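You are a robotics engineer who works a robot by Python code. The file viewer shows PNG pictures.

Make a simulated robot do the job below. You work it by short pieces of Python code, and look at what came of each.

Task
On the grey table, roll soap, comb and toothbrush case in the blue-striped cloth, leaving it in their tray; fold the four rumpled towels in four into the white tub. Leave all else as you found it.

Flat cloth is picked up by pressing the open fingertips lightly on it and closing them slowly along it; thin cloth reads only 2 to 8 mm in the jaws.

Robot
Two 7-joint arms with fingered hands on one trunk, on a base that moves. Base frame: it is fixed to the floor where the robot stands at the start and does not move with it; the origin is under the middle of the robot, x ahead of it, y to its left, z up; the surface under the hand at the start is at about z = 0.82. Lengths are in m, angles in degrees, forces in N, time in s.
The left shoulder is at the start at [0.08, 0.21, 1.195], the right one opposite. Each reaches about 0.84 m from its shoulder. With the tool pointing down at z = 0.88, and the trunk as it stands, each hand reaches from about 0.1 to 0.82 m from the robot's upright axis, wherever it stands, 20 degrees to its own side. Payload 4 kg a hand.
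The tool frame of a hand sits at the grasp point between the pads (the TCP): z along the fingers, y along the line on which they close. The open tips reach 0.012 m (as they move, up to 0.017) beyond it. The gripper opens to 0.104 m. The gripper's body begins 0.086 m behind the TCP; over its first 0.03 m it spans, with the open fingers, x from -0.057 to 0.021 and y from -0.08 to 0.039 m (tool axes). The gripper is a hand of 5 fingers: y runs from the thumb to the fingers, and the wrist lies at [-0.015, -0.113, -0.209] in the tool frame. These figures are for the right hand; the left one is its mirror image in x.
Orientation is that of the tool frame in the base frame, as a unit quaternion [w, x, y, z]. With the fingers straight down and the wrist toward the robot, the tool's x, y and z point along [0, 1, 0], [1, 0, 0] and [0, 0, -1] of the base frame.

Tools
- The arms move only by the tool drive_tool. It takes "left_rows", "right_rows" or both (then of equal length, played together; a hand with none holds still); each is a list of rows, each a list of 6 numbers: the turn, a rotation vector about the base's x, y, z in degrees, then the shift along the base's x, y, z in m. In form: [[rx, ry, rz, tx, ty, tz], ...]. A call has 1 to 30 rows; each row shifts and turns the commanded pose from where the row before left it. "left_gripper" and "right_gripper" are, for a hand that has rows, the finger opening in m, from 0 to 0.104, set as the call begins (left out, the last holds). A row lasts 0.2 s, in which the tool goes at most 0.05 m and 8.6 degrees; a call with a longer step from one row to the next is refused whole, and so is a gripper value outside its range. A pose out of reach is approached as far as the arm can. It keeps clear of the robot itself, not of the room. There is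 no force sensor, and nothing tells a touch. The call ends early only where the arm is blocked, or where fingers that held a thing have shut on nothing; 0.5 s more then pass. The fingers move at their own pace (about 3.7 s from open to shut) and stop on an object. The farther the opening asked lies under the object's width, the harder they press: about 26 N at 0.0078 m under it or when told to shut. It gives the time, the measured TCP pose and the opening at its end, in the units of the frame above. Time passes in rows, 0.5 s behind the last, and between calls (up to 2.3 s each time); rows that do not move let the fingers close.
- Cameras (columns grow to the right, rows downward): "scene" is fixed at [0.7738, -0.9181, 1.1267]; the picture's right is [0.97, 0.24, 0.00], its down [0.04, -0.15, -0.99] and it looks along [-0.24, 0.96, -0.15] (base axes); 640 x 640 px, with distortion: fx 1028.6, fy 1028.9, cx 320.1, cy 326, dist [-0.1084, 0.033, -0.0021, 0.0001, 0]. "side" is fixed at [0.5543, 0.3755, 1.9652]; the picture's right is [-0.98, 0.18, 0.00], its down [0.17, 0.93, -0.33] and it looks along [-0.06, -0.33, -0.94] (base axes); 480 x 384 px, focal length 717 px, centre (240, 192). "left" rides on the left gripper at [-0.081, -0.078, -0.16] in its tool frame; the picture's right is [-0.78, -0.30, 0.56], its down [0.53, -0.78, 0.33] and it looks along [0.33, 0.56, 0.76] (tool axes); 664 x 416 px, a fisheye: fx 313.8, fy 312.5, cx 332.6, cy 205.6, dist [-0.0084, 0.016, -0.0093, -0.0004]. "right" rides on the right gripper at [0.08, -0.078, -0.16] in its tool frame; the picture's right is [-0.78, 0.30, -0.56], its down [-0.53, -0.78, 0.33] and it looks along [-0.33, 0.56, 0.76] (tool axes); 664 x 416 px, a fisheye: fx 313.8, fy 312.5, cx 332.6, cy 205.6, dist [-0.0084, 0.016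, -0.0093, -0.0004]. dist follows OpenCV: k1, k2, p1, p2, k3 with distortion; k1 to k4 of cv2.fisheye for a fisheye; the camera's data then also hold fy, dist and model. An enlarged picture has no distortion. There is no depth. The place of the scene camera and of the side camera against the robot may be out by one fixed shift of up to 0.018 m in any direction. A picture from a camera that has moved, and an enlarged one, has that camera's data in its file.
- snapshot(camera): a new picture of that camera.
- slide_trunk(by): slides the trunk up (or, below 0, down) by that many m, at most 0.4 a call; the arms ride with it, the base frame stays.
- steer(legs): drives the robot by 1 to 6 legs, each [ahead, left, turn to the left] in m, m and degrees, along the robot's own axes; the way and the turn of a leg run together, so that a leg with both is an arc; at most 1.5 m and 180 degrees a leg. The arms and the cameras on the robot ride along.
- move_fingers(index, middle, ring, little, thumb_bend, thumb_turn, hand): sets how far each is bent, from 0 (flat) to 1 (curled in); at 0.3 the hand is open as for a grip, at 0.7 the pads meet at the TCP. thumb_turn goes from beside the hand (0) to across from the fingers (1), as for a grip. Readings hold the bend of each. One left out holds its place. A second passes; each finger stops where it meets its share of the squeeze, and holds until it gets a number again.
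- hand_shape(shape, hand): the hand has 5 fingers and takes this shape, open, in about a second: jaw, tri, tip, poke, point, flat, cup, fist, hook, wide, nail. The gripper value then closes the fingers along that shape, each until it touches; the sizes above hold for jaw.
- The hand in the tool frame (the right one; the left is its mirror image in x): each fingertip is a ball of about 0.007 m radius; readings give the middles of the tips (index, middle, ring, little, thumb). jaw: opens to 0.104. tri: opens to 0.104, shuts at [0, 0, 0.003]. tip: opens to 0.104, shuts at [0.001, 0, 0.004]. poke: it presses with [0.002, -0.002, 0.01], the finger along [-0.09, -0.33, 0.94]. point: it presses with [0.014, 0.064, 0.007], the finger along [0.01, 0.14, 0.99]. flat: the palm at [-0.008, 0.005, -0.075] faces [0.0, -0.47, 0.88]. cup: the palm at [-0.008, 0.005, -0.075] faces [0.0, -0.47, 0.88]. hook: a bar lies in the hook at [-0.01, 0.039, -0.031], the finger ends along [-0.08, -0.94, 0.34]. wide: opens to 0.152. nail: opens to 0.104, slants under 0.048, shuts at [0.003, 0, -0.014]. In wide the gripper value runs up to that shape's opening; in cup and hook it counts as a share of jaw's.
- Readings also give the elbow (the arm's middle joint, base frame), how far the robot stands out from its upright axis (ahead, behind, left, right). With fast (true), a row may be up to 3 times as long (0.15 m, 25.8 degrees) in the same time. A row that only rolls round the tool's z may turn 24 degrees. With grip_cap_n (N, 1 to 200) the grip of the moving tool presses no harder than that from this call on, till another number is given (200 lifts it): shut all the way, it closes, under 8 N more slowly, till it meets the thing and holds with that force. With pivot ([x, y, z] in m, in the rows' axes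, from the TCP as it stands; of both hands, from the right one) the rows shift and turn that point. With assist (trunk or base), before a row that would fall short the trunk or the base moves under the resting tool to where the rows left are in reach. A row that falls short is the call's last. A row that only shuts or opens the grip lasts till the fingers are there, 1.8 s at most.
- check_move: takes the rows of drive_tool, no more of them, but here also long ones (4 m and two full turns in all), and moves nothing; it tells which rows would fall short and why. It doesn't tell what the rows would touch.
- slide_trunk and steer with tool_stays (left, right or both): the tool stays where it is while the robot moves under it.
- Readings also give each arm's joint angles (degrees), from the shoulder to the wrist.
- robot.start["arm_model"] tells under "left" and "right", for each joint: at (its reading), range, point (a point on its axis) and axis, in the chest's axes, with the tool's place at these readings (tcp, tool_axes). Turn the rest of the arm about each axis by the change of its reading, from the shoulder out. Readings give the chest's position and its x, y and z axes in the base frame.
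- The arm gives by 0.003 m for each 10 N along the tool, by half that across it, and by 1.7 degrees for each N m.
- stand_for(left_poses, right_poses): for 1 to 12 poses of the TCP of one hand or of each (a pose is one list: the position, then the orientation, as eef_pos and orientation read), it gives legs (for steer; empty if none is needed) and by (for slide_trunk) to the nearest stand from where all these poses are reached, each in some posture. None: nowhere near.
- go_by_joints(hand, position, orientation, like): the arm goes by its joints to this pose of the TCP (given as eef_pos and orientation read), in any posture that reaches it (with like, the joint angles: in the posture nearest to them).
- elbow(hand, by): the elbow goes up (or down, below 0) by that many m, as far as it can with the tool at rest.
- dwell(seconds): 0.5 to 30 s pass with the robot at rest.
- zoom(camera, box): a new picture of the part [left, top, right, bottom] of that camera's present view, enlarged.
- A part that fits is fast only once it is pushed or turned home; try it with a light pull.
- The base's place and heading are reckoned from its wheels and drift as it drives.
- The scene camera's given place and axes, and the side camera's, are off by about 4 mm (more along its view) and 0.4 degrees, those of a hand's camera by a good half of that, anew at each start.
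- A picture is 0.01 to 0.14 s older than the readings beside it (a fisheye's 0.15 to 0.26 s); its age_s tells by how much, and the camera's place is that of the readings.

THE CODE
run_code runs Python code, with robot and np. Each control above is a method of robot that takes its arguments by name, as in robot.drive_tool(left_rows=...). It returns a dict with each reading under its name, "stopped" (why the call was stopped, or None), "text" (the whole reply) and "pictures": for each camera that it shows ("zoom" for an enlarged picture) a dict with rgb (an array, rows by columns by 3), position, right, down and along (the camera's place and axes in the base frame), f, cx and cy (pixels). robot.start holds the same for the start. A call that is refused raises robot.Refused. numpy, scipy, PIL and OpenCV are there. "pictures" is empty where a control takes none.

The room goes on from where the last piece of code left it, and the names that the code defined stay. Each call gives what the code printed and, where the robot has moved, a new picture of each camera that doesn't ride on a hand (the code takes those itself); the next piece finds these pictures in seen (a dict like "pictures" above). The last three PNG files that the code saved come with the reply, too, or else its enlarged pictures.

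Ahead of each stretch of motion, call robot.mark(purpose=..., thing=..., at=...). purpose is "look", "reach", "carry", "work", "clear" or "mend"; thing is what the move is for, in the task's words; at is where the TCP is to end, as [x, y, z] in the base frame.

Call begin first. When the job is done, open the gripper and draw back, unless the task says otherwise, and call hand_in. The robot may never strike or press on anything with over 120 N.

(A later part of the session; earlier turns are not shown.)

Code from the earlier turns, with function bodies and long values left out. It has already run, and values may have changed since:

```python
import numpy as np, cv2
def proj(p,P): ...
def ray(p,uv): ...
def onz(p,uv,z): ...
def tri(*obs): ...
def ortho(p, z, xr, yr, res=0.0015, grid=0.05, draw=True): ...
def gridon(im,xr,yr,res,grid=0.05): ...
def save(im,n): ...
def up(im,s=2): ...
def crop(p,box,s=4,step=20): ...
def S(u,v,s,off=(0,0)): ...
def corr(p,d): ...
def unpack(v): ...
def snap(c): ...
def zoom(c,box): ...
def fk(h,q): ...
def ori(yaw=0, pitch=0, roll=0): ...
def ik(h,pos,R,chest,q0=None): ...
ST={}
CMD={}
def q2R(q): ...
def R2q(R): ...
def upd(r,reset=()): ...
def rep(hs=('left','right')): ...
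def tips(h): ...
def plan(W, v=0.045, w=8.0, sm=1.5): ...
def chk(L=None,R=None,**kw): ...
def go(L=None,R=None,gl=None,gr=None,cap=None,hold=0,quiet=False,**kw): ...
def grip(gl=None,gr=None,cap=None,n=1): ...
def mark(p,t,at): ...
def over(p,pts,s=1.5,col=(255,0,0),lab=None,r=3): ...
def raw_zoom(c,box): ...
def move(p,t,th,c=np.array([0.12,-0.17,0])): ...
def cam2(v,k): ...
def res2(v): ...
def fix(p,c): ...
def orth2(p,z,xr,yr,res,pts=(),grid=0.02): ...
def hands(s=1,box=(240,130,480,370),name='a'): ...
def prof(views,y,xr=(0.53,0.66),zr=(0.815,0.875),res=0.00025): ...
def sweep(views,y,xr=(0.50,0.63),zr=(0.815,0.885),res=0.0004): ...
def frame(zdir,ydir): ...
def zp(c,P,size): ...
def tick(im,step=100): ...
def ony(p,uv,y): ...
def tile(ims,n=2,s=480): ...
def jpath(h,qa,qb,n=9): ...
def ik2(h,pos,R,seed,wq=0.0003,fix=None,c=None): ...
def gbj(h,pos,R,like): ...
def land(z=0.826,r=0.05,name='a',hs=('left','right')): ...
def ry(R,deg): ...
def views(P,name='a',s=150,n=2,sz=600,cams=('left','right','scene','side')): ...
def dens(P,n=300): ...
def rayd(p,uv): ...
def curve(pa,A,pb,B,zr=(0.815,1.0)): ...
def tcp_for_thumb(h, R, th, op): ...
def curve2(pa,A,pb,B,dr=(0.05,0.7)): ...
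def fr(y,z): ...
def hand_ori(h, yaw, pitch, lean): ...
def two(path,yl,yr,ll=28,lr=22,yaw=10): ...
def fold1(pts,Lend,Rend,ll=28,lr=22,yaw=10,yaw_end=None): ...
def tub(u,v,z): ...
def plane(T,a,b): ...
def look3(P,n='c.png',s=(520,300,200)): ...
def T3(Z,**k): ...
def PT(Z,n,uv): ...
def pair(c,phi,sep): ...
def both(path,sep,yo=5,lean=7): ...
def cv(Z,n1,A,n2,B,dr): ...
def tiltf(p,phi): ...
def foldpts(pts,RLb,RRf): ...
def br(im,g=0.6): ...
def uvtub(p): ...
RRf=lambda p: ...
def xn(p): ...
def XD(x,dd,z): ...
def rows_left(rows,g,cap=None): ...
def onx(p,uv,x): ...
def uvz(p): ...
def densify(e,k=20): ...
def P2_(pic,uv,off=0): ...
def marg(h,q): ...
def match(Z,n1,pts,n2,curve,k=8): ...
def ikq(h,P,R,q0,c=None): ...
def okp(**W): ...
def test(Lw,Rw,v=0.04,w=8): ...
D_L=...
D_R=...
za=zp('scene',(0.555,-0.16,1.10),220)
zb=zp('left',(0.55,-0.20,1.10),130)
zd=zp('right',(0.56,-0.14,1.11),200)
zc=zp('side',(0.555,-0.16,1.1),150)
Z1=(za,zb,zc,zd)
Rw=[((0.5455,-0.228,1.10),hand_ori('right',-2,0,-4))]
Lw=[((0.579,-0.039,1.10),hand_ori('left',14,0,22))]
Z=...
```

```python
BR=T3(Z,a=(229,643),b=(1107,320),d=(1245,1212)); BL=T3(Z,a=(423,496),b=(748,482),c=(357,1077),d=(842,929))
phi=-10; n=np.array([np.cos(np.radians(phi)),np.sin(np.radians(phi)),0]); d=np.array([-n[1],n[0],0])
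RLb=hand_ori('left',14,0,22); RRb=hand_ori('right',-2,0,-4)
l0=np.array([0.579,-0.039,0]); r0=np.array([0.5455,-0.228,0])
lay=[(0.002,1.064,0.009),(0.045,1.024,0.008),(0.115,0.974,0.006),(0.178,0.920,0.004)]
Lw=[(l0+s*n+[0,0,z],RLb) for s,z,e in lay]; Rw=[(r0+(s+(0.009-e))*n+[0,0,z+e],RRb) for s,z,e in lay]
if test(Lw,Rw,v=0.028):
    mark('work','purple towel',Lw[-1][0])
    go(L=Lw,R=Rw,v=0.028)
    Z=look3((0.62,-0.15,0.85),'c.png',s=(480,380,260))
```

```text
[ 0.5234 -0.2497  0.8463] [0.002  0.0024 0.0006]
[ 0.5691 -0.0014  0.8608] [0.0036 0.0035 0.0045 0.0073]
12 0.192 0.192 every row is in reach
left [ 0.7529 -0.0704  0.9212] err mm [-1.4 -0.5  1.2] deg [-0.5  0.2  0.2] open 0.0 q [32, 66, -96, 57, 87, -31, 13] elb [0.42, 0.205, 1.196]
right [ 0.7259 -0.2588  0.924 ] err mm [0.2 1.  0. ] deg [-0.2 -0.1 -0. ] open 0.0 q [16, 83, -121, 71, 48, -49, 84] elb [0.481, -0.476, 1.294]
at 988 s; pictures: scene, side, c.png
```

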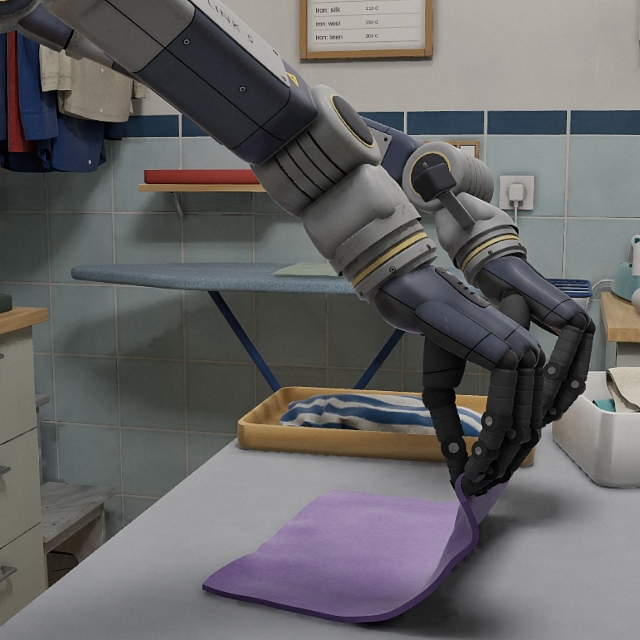

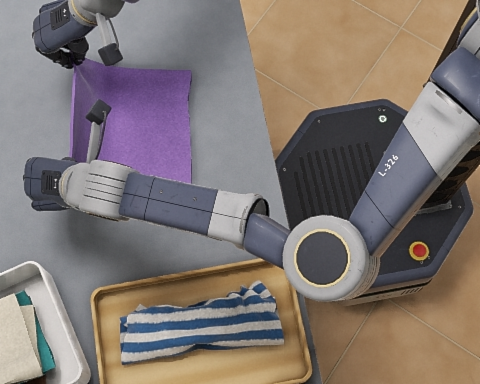

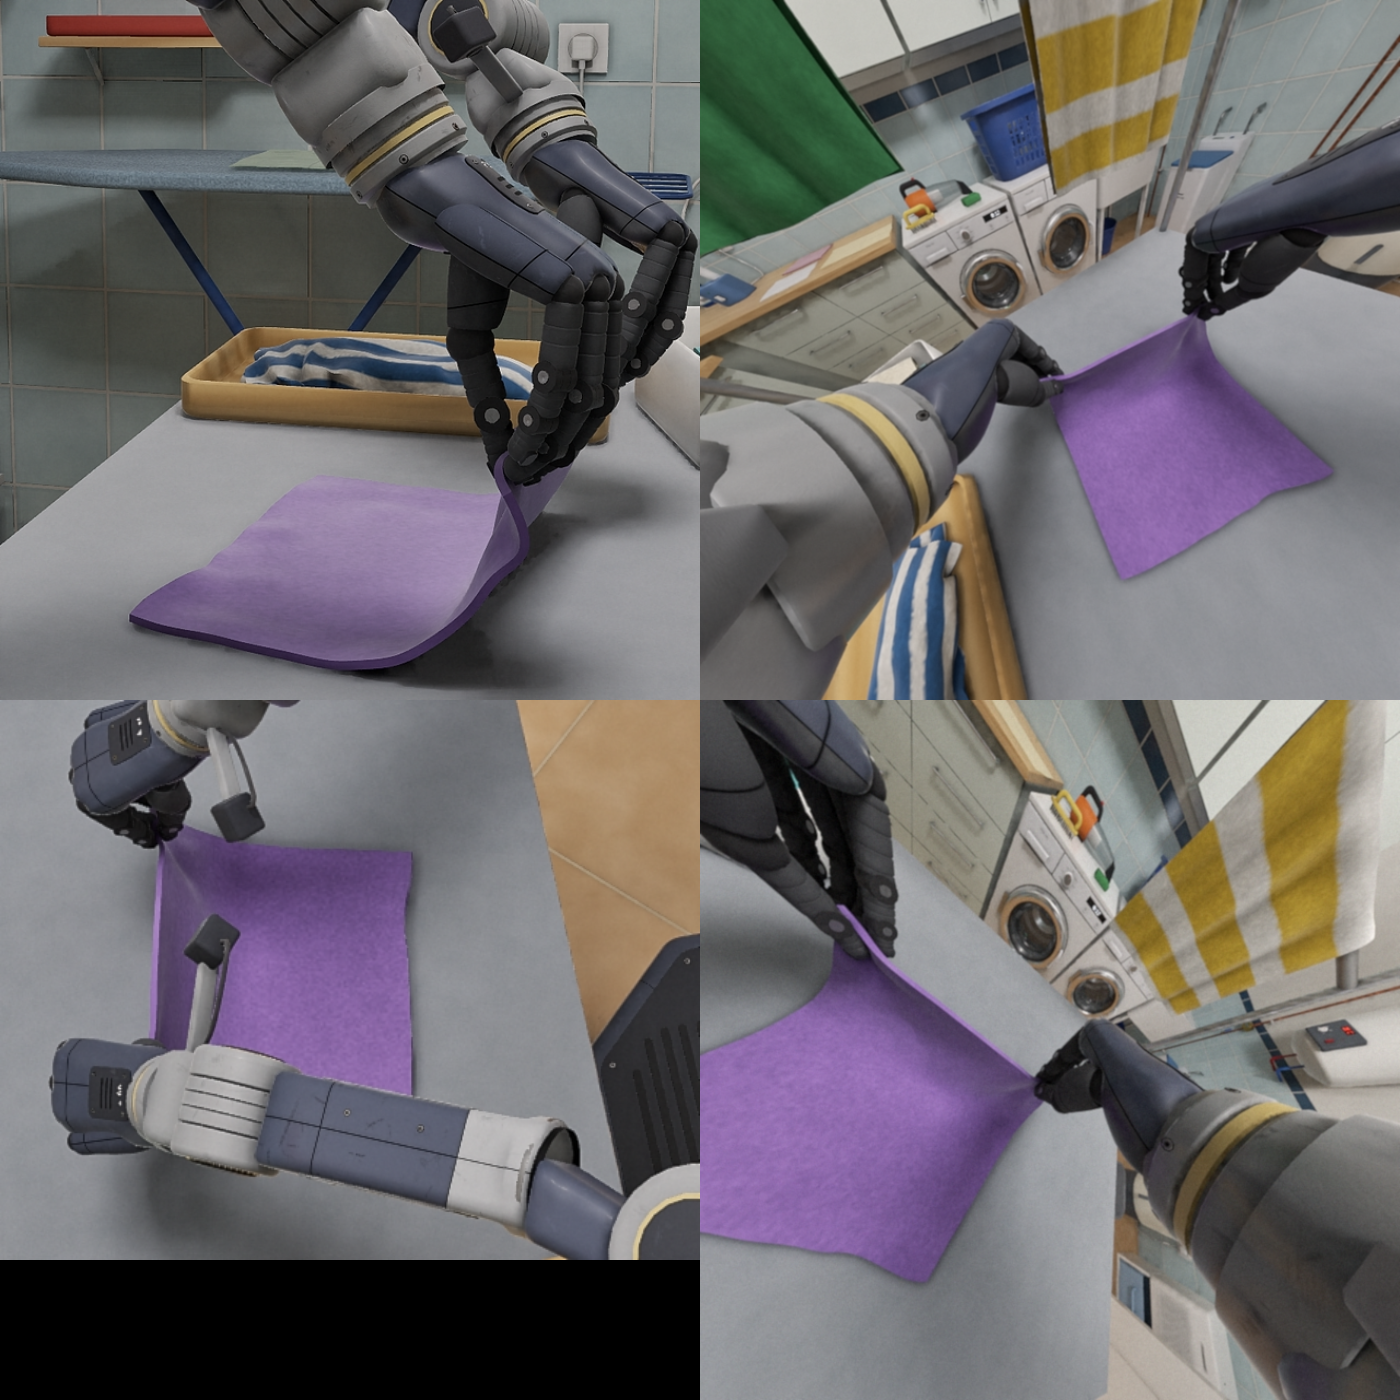

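```python
NRm=T3(Z,a=(131,617),b=(1333,472),c=(412,853),d=(929,1283)); NLm=T3(Z,a=(311,477),b=(1124,579))
for nm,uv in [('c',(412,853)),('b',(1333,472)),('d',(929,1283))]: print(nm,onz(*PT(Z,nm,uv),0.8245).round(4))
for nm,uv in [('b',(1124,579)),('c',(412,1090)),('c',(405,920)),('c',(300,847)),('b',(1085,485))]: print(nm,onz(*PT(Z,nm,uv),0.8245).round(4))
pl=np.array(ST['left_eef_pos']); pr=np.array(ST['right_eef_pos'])
za=zp('scene',pr,120); zb=zp('left',pr,80); zc=zp('side',pr,90); zd=zp('right',pl,90)
Z1=(za,zb,zc,zd); save(tile([p['rgb'] for p in Z1],2,700),'d.png')
```

```text
[ 0.5304 -0.2613  0.8266] [0.0013 0.0009 0.0014 0.0017]
[ 0.5676 -0.0184  0.8242] [0.0009 0.0009]
c [ 0.5317 -0.2618  0.8245]
b [ 0.5283 -0.2628  0.8245]
d [ 0.5275 -0.2629  0.8245]
b [ 0.5687 -0.0184  0.8245]
c [ 0.565  -0.0551  0.8245]
c [ 0.5471 -0.2021  0.8245]
c [ 0.6223 -0.2842  0.8245]
b [ 0.648  -0.0303  0.8245]
at 988 s; pictures: d.png
```

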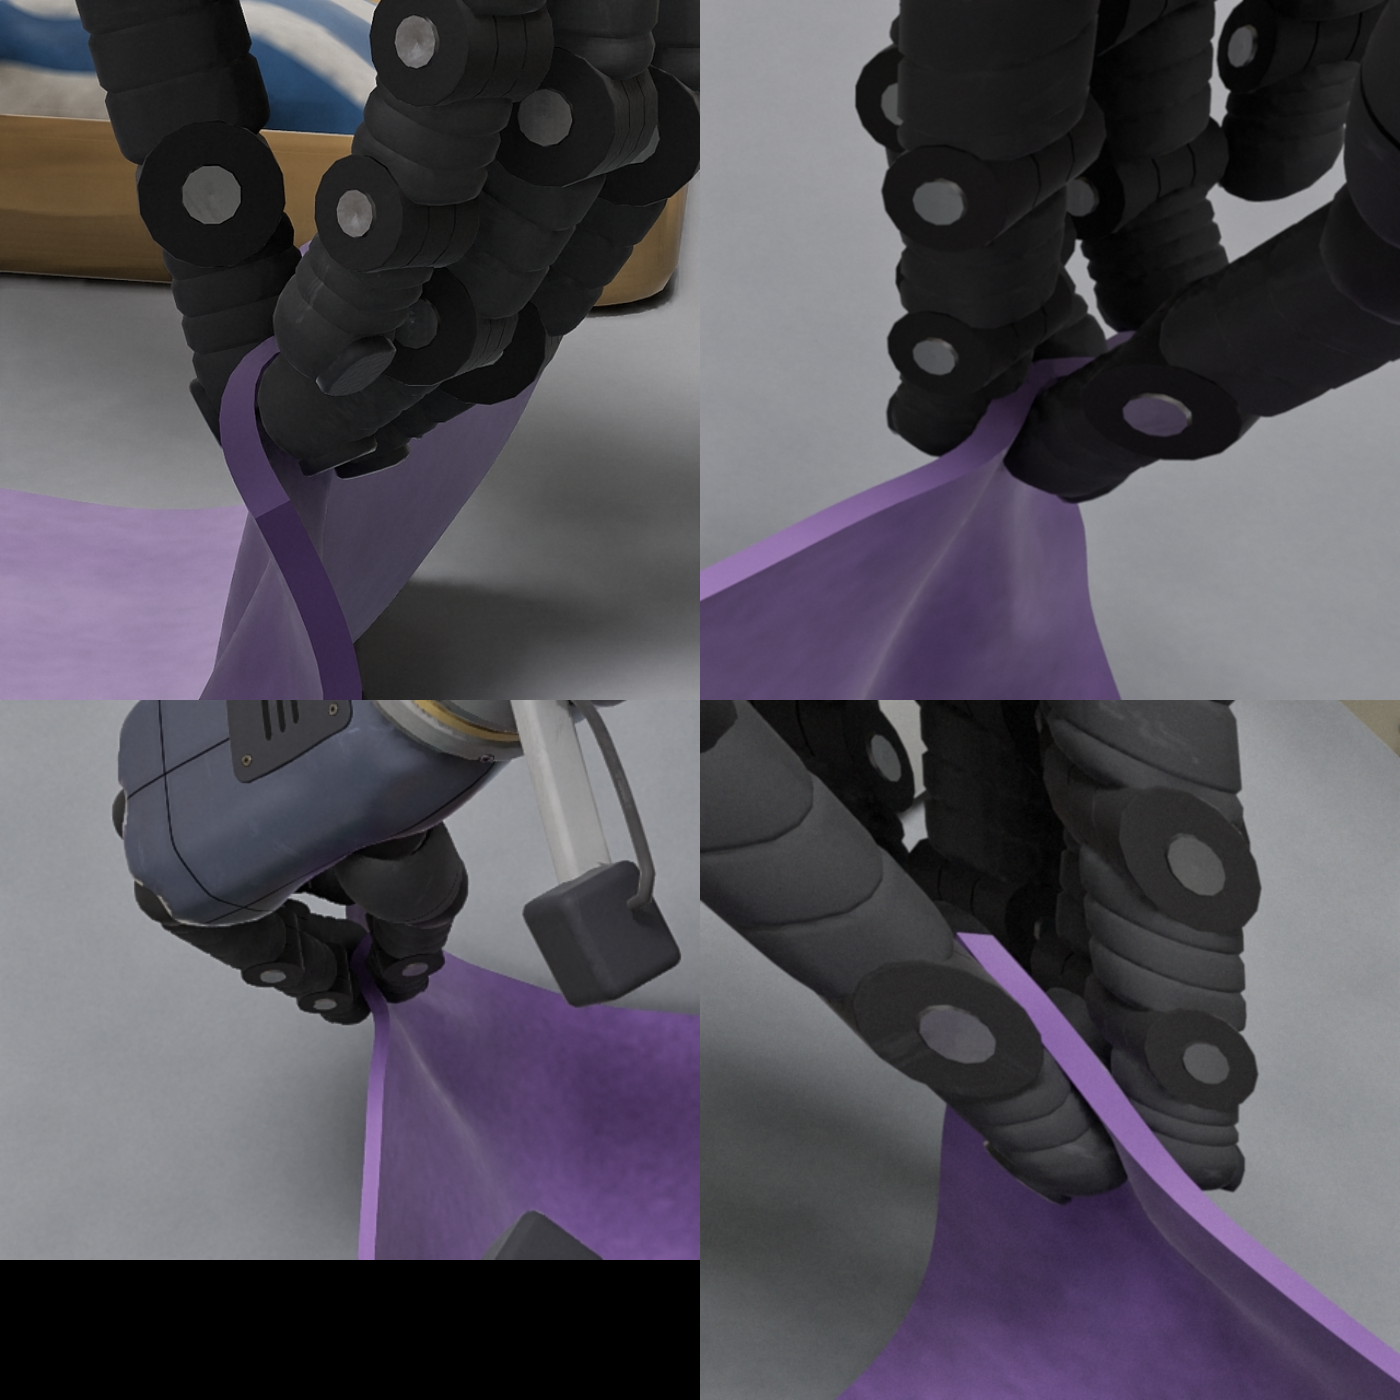

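```python
NR=np.array([0.530,-0.262,0.8245]); NL=np.array([0.568,-0.0184,0.8245])
print('NL',xn(NL),'L',xn(pl),'R',xn(pr))
cr=T3(Z1,a=(275,510),c=(355,908)); print(xn(cr))
p,uv=PT(Z1,'d',(975,935)); o=np.array(p['position']); 
for z_ in (0.925,0.93,0.935,0.94): print(z_,xn(onz(p,uv,z_)))
print([xn(t) for t in tips('left')]); print([xn(t) for t in tips('right')])
```

```text
NL (-0.0049, 0.2465, 0.8245) L (0.1862, 0.2274, 0.9212) R (0.1924, 0.0372, 0.924)
[ 0.7225 -0.2868  0.9138] [0.0024 0.0024]
(0.1939, 0.009, 0.9138)
0.925 (0.1896, 0.2555, 0.925)
0.93 (0.1868, 0.2509, 0.93)
0.935 (0.184, 0.2464, 0.935)
0.94 (0.1812, 0.2418, 0.94)
[(0.1885, 0.2198, 0.9203), (0.1876, 0.2365, 0.9119), (0.1872, 0.2522, 0.9113), (0.1905, 0.2716, 0.9163), (0.177, 0.2262, 0.9177)]
[(0.1932, 0.0421, 0.9208), (0.1957, 0.0261, 0.9213), (0.195, 0.0088, 0.9258), (0.1998, -0.0045, 0.9397), (0.1814, 0.034, 0.9201)]
at 988 s; pictures: none, as the robot has not moved
```

```python
F_=[(0.14,0.082,9),(0.088,0.066,18),(0.040,0.044,24),(0.017,0.021,27)]
Lw=[(XD(x-0.004,0.2265,0.83+h),tiltf(p,phi)*RLb) for x,h,p in F_]; Rw=[(XD(x-0.002,0.0355,0.83+h-0.001),tiltf(p,phi)*RRb) for x,h,p in F_]
if test(Lw,Rw,v=0.025):
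    mark('work','purple towel',Lw[-1][0])
    go(L=Lw,R=Rw,v=0.025)
    Z=look3(XD(0.06,0.12,0.83),'c.png',s=(360,300,230))
```

```text
10 0.191 0.192 every row is in reach
left [ 0.5802 -0.0422  0.8531] err mm [-1.9 -1.   2.1] deg [-0.4  0.7 -0.2] open 0.0 q [87, 40, -129, 86, 32, 3, 21] elb [0.192, 0.244, 1.095]
right [ 0.5511 -0.2287  0.8505] err mm [0.2 0.9 0.5] deg [-0.3  0.   0. ] open 0.0 q [10, 56, -137, 88, -7, -93, 128] elb [0.448, -0.436, 1.162]
at 991 s; pictures: scene, side, c.png
```

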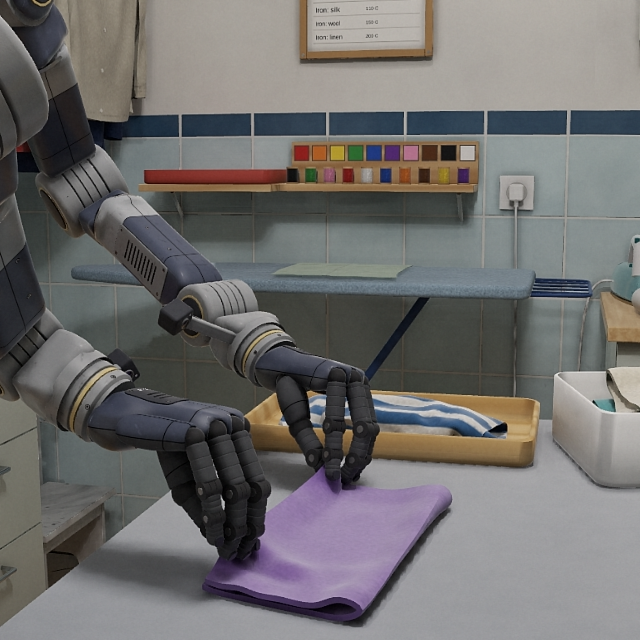

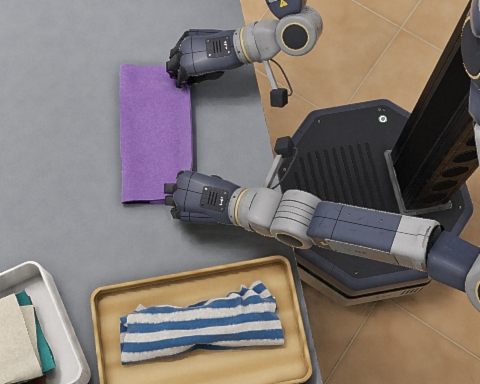

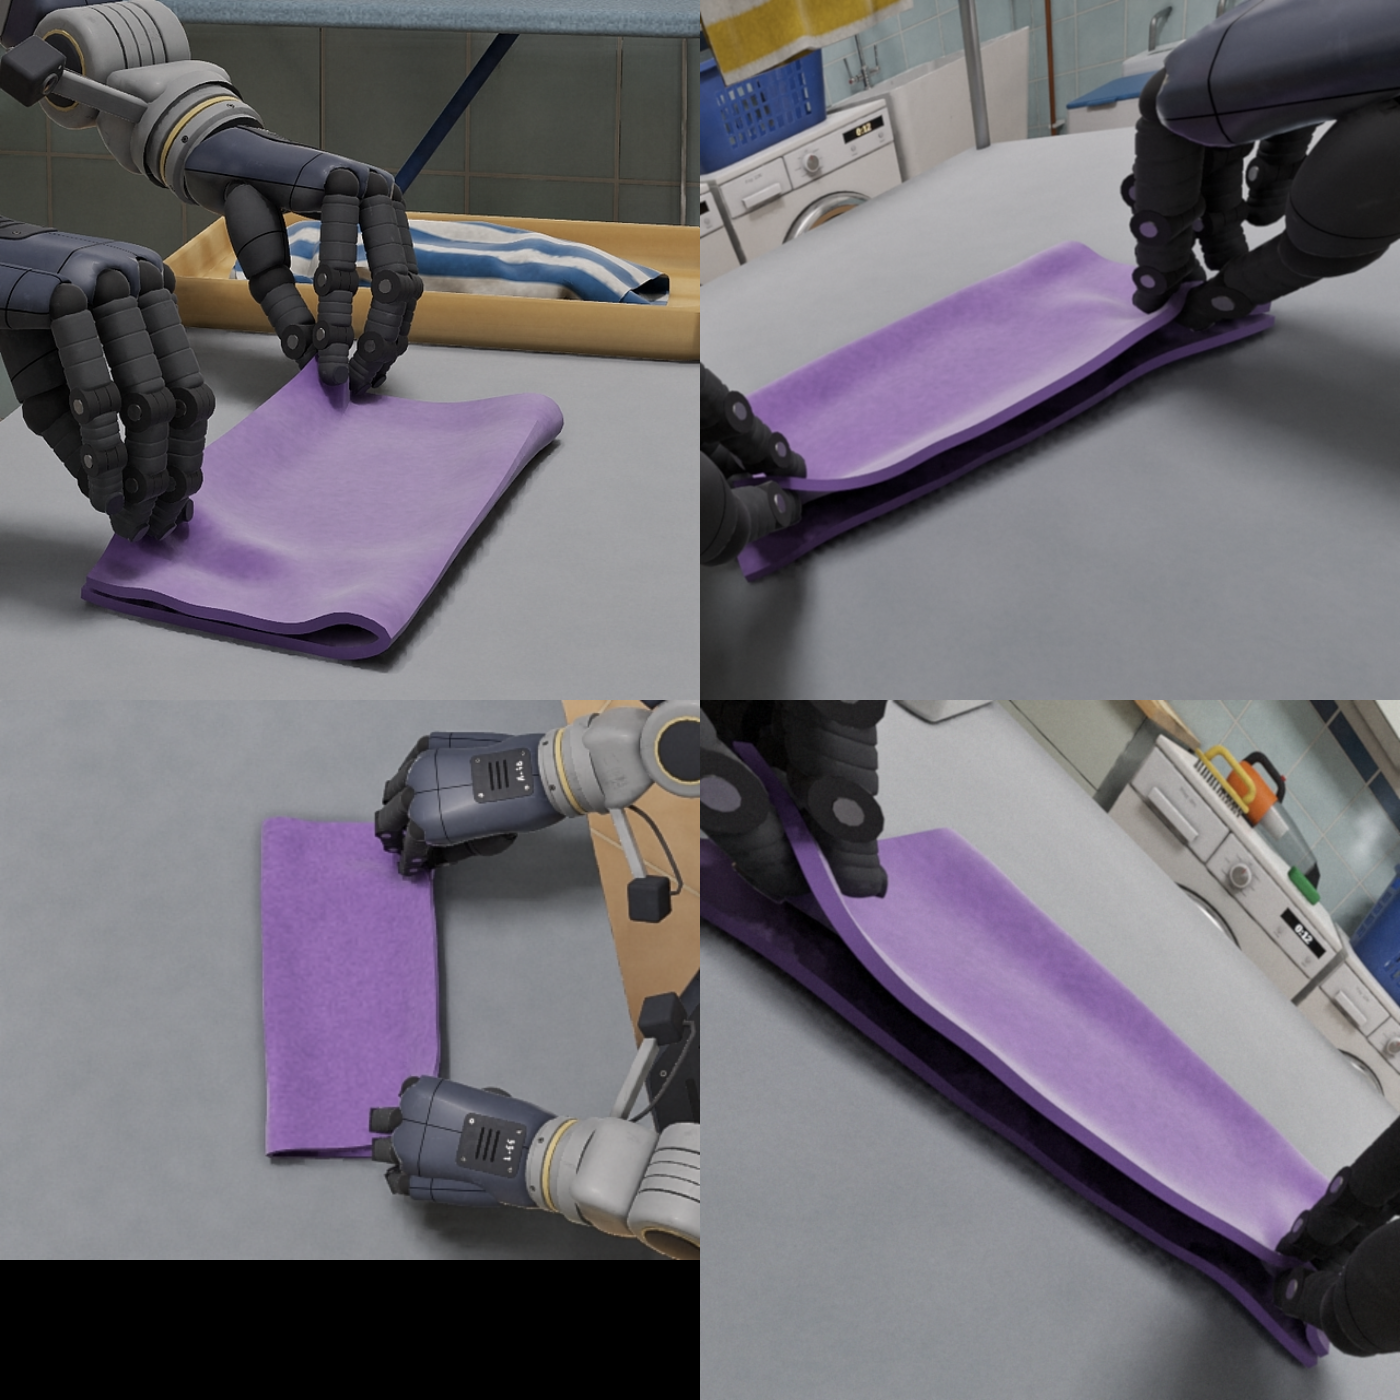

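```python
pl=CMD['left'][0].copy(); pr=CMD['right'][0].copy(); RL_=CMD['left'][1]; RR_=CMD['right'][1]
mark('clear','purple towel',pl+0.05*d)
go(L=[(pl+0.007*n,RL_)],R=[(pr+0.002*n,RR_)],v=0.002,gl=0.022,gr=0.022,hold=1)
za=zp('scene',XD(0.03,0.12,0.84),300); zb=zp('left',pr,90); zc=zp('left',pl,150); zd=zp('right',pl,110)
save(tile([p['rgb'] for p in (za,zb,zc,zd)],2,700),'d.png')
```

```text
left [ 0.5876 -0.0431  0.8529] err mm [-1.4 -0.7  1.9] deg [-0.4  0.3 -0.2] open 0.023 q [86, 39, -127, 85, 33, 4, 21] elb [0.198, 0.242, 1.094]
right [ 0.5527 -0.2292  0.8508] err mm [-0.2  0.8  0.8] deg [-0.3  0.   0. ] open 0.0216 q [10, 56, -137, 88, -7, -93, 128] elb [0.449, -0.437, 1.163]
at 993 s; pictures: scene, side, d.png
```

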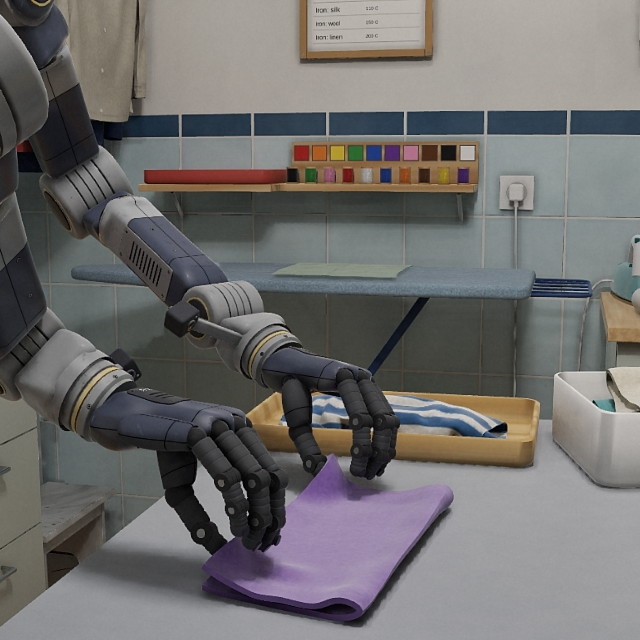

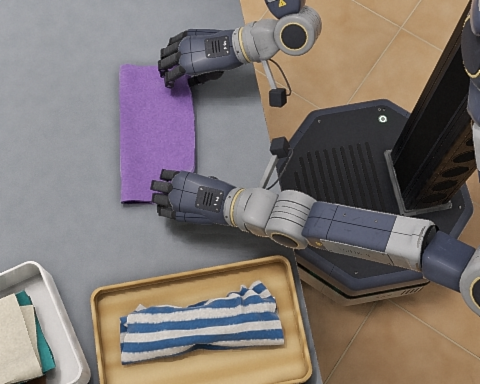

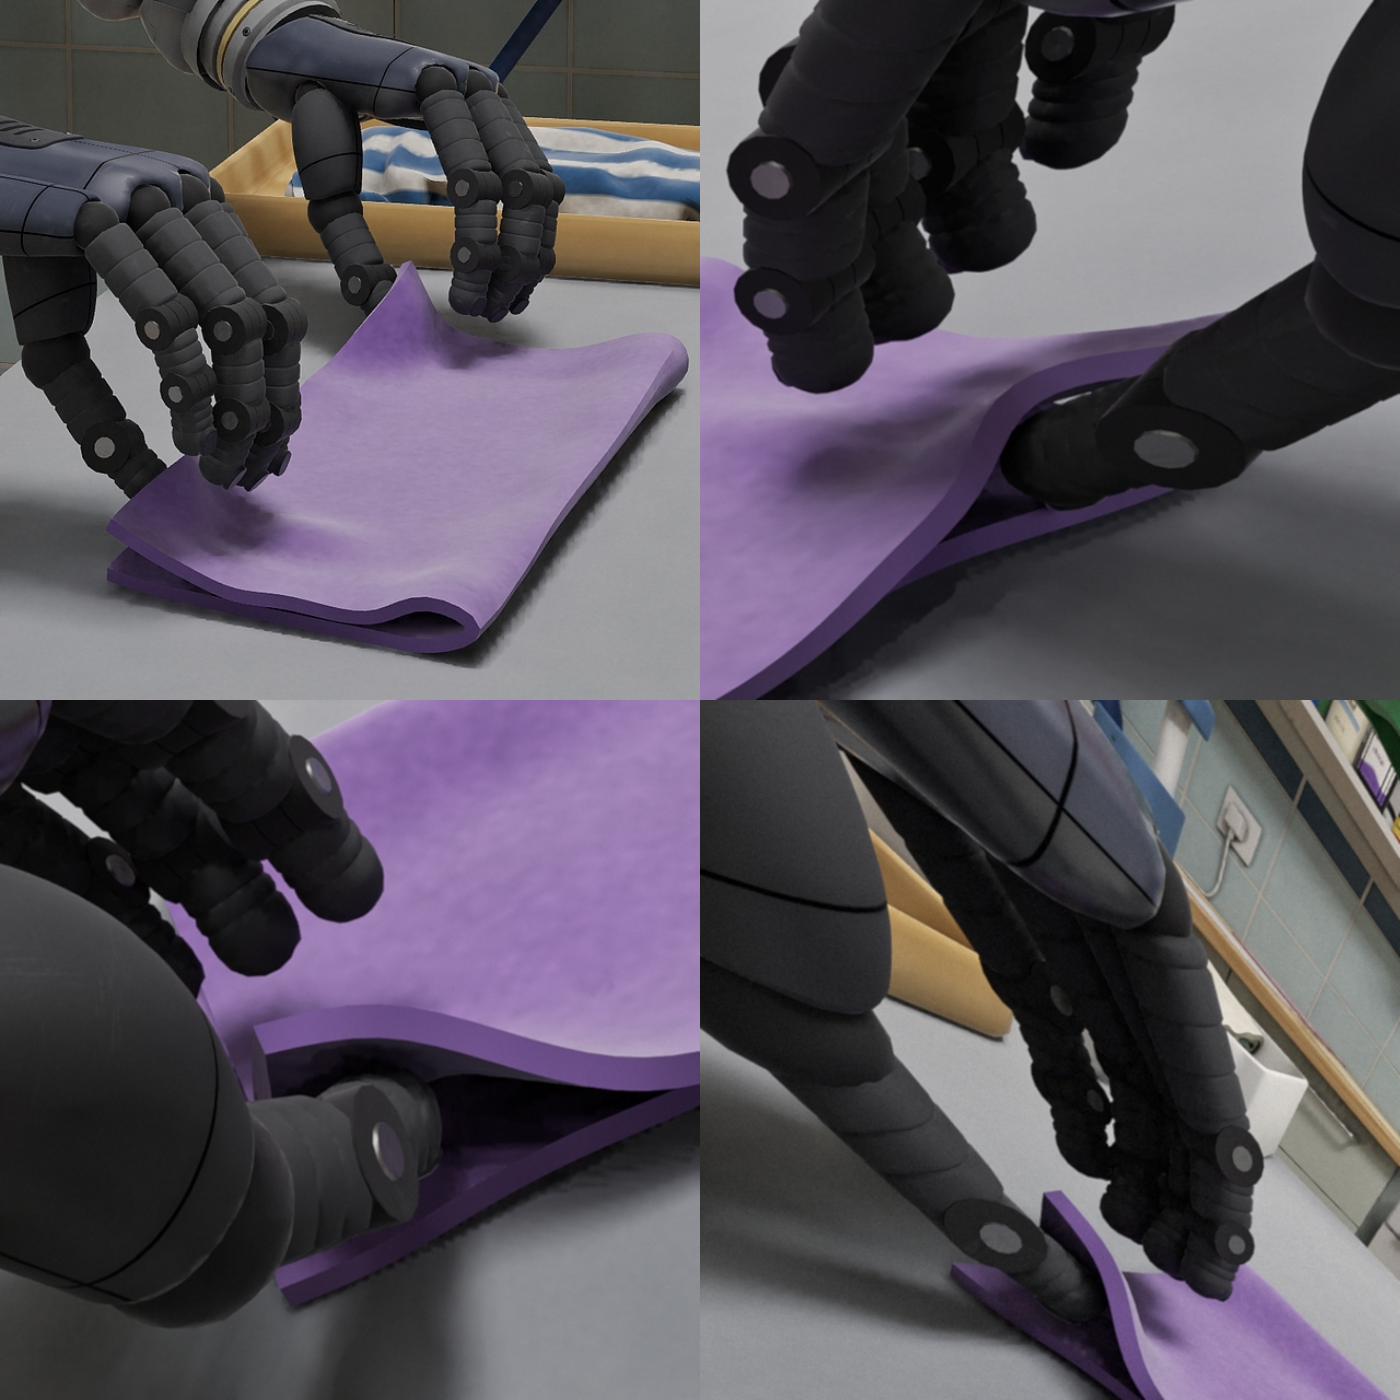

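```python
pl=CMD['left'][0].copy(); pr=CMD['right'][0].copy(); zv=np.array([0,0,1.])
Lw=[(pl+0.022*d-0.008*n-0.002*zv,RL_),(pl+0.048*d-0.011*n+0.002*zv,RL_)]
Rw=[(pr-0.012*d-0.012*n-0.002*zv,RR_),(pr-0.045*d-0.016*n+0.004*zv,RR_)]
if test(Lw,Rw,v=0.012):
    go(L=Lw,R=Rw,v=0.012)
    Z=look3(XD(0.06,0.12,0.83),'c.png',s=(360,300,230))
```

```text
7 0.191 0.284 every row is in reach
left [0.5848 0.0063 0.8549] err mm [-1.7 -0.5  1.9] deg [-0.3  0.2 -0.2] open 0.023 q [84, 49, -130, 83, 36, 11, 27] elb [0.209, 0.278, 1.132]
right [ 0.5297 -0.2708  0.8543] err mm [0.4 0.7 0.3] deg [-0.3  0.   0. ] open 0.0216 q [20, 56, -144, 95, -13, -95, 129] elb [0.437, -0.475, 1.164]
at 995 s; pictures: scene, side, c.png
```

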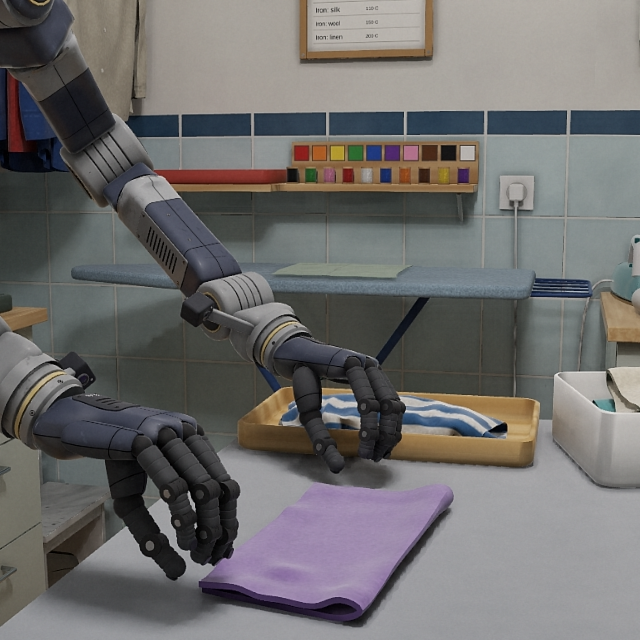

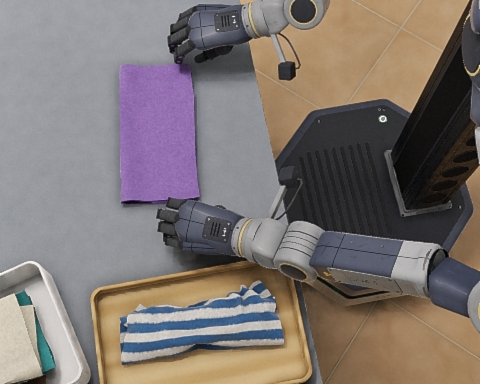

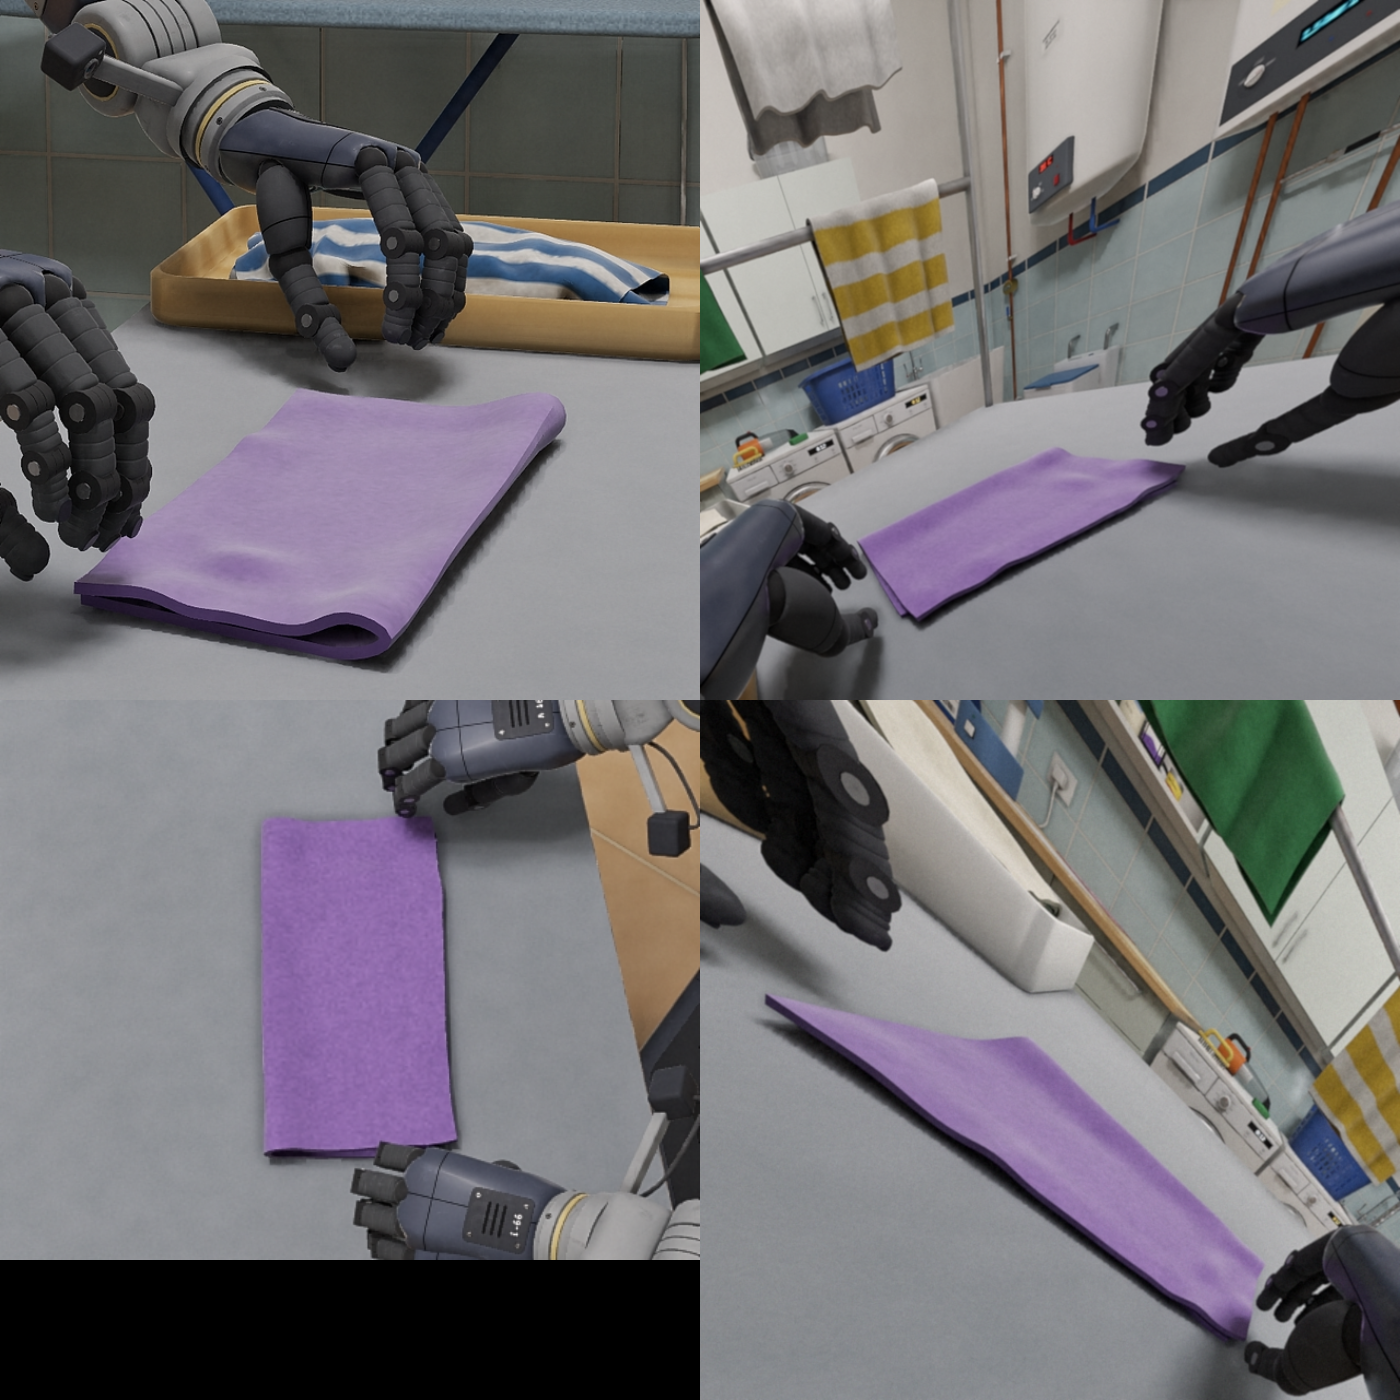

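```python
for nm,uv,z_ in [('topNR',(433,819),0.83),('topNL',(457,1140),0.83),('spineR',(263,818),0.834),('spineL top',(266,1150),0.836),('spineL bot',(268,1158),0.824),('botL mid',(350,1157),0.824),('topL mid',(350,1147),0.829),('R mid',(340,820),0.829)]:
    print(nm,xn(onz(*PT(Z,'c',uv),z_)))
print(xn(onz(*PT(Z,'b',(904,614)),0.824)),xn(onz(*PT(Z,'b',(918,617)),0.829)))
R2=ori(phi-90,1.5); Pk=XD(0.054,0.128,0.836)
Lw=[(XD(0.025,0.265,0.895),hand_ori('left',28,18,16)),(XD(0.05,0.19,0.915),ori(-65,6,4)),(XD(0.054,0.135,0.885),R2),(Pk+[0,0,0.022],R2)]
Rw=[(XD(0.025,-0.055,0.90),hand_ori('right',-3,12,14)),((0.585,-0.36,0.95),hand_ori('right',12,0,22)),((0.565,-0.43,0.96),hand_ori('right',42,5,6)),None]
test(Lw,Rw,v=0.04,w=8.4)
for u,z_,yw,pt_ in [(-0.062,1.035,26,-4),(0.044,0.925,14,20)]:
    q,e,ae,el=ikq('left',tub(u,-0.005,z_),ori(yw,pt_),[27,74,-52,40,35,-53,20]); print(e,ae,q.round())
```

```text
topNR (0.0034, -0.0088, 0.83)
topNL (-0.0168, 0.2399, 0.83)
spineR (0.1273, -0.0083, 0.834)
spineL top (0.1128, 0.2482, 0.836)
spineL bot (0.1132, 0.2499, 0.824)
botL mid (0.0569, 0.2496, 0.824)
topL mid (0.0565, 0.2441, 0.829)
R mid (0.0717, -0.0091, 0.829)
(-0.0015, 0.2483, 0.824) (-0.0144, 0.2412, 0.829)
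15 0.282 0.316 every row is in reach
7.440280371046016e-06 0.00255540835982929 [ 26.  69. -54.  44.  31. -70.  37.]
0.009551566240071516 0.9684293585211043 [ 12.  66. -53.   2.  33. -10.  21.]
at 995 s; pictures: scene, side
```

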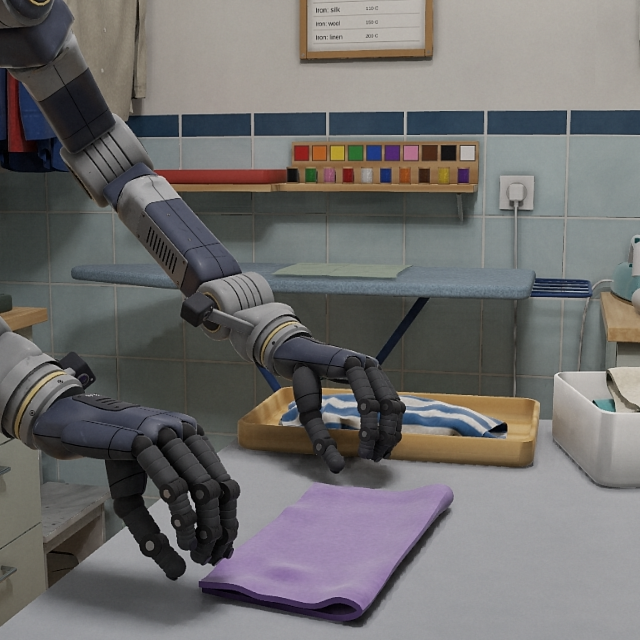

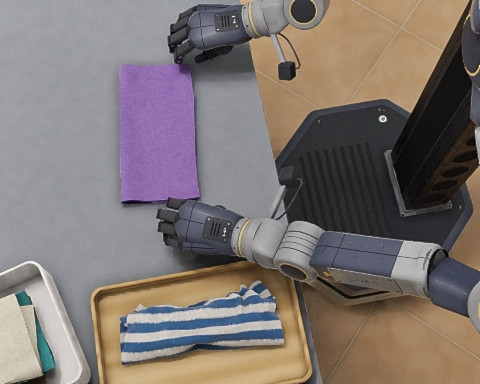

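```python
R2=ori(-98,1.5); Pk=XD(0.048,0.124,0.836); dz=0.09
Lw=[(XD(0.025,0.262,0.90),hand_ori('left',28,18,16)),(XD(0.045,0.19,0.94),ori(-65,6,4)),(Pk+[0,0,0.02+dz],R2)]
Rw=[(XD(0.025,-0.055,0.91),hand_ori('right',-3,12,14)),((0.575,-0.37,0.99),hand_ori('right',18,4,18)),((0.565,-0.43,0.96+dz),hand_ori('right',42,5,6))]
q,e,ae,el=ikq('left',tub(0.044,-0.005,0.925),ori(14,20),[27,74,-52,40,35,-53,20],c=np.array(ST['chest position'])-[0,0,dz]); print(e,q.round())
if test(Lw,Rw,v=0.04,w=8.4):
    mark('reach','purple towel',Pk)
    go(L=Lw,R=Rw,v=0.04,w=8.4,gl=0.058)
    c0=ST['chest position'][2]
    r=robot.slide_trunk(by=-dz); upd(r)
    for h in CMD: CMD[h]=(CMD[h][0]-[0,0,dz],CMD[h][1])
    rep(); print(c0,ST['chest position']); print([xn(t) for t in tips('left')])
    Z=look3(Pk,'c.png',s=(360,300,230))
```

```text
1.651421878547208e-05 [ 20.  69. -54.  22.  28. -28.  25.]
14 0.284 0.314 right hand would fall short: row 9 (row 9: the arm would meet the robot's body; short by 0.006 m and 1.0 degrees; another posture of the arm reaches the last pose; with assist the robot looks for a place from which the rows are in reach)
at 995 s; pictures: scene, side
```

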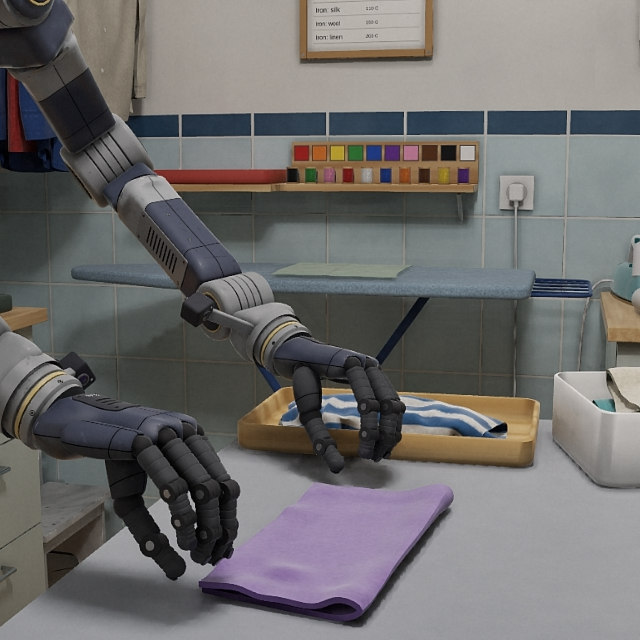

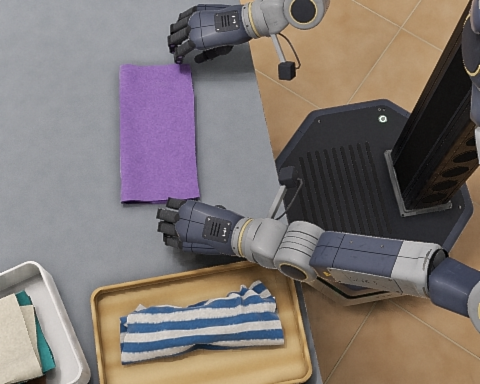

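```python
opts=[[(XD(0.03,-0.055,0.90),hand_ori('right',-3,10,14)),((0.60,-0.37,0.97),hand_ori('right',12,-2,22)),((0.575,-0.43,0.95+dz),hand_ori('right',42,5,6))],
      [(XD(0.03,-0.055,0.90),hand_ori('right',-3,10,14)),((0.61,-0.38,0.97),hand_ori('right',20,0,12)),((0.59,-0.43,0.95+dz),hand_ori('right',44,0,6))],
      [(XD(0.03,-0.055,0.90),hand_ori('right',-3,10,14)),((0.585,-0.39,0.95),hand_ori('right',18,0,20)),((0.575,-0.44,0.93+dz),hand_ori('right',42,5,6))]]
for Rw in opts:
    if test(Lw,Rw,v=0.04,w=8.4):
        mark('reach','purple towel',Pk)
        go(L=Lw,R=Rw,v=0.04,w=8.4,gl=0.058)
        c0=ST['chest position'][2]
        r=robot.slide_trunk(by=-dz); upd(r)
        for h in CMD: CMD[h]=(CMD[h][0]-[0,0,dz],CMD[h][1])
        rep(); print(c0,ST['chest position']); print([xn(t) for t in tips('left')])
        Z=look3(Pk,'c.png',s=(360,300,230))
        break
```

```text
14 0.284 0.314 right hand would fall short: row 9 (row 9: the arm would meet the robot's body; short by 0.005 m and 1.0 degrees; another posture of the arm reaches the last pose; with assist the robot looks for a place from which the rows are in reach)
14 0.284 0.314 right hand would fall short: row 9 (row 9: the arm would meet the robot's body; short by 0.016 m and 4.0 degrees; another posture of the arm reaches the last pose; with assist the robot looks for a place from which the rows are in reach)
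14 0.284 0.315 every row is in reach
left [ 0.5985 -0.1489  0.9471] err mm [-0.3 -0.7  1.1] deg [ 0.4  0.6 -0. ] open 0.0566 q [10, 99, -146, 71, 6, 38, 75] elb [0.486, 0.106, 1.38]
right [ 0.5745 -0.4393  1.0195] err mm [-0.5  0.7 -0.5] deg [0.2 0.1 0.2] open 0.0216 q [71, 102, -125, 98, -28, 24, 117] elb [0.279, -0.656, 1.395]
left [ 0.5978 -0.1488  0.8582] err mm [-1.  -0.6  2.2] deg [ 0.4  0.4 -0. ] open 0.0566 q [10, 99, -146, 71, 6, 38, 75] elb [0.486, 0.106, 1.2909]
right [ 0.575  -0.4395  0.9309] err mm [0.  0.5 0.9] deg [0.1 0.  0.2] open 0.0216 q [71, 102, -124, 98, -29, 25, 118] elb [0.278, -0.657, 1.304]
1.3183 [0.1214, -0.1682, 1.2282]
[(0.0426, 0.0862, 0.8547), (0.0596, 0.0877, 0.8544), (0.0763, 0.0873, 0.8592), (0.0905, 0.086, 0.871), (0.0464, 0.1598, 0.8547)]
at 1001 s; pictures: scene, side, c.png
```

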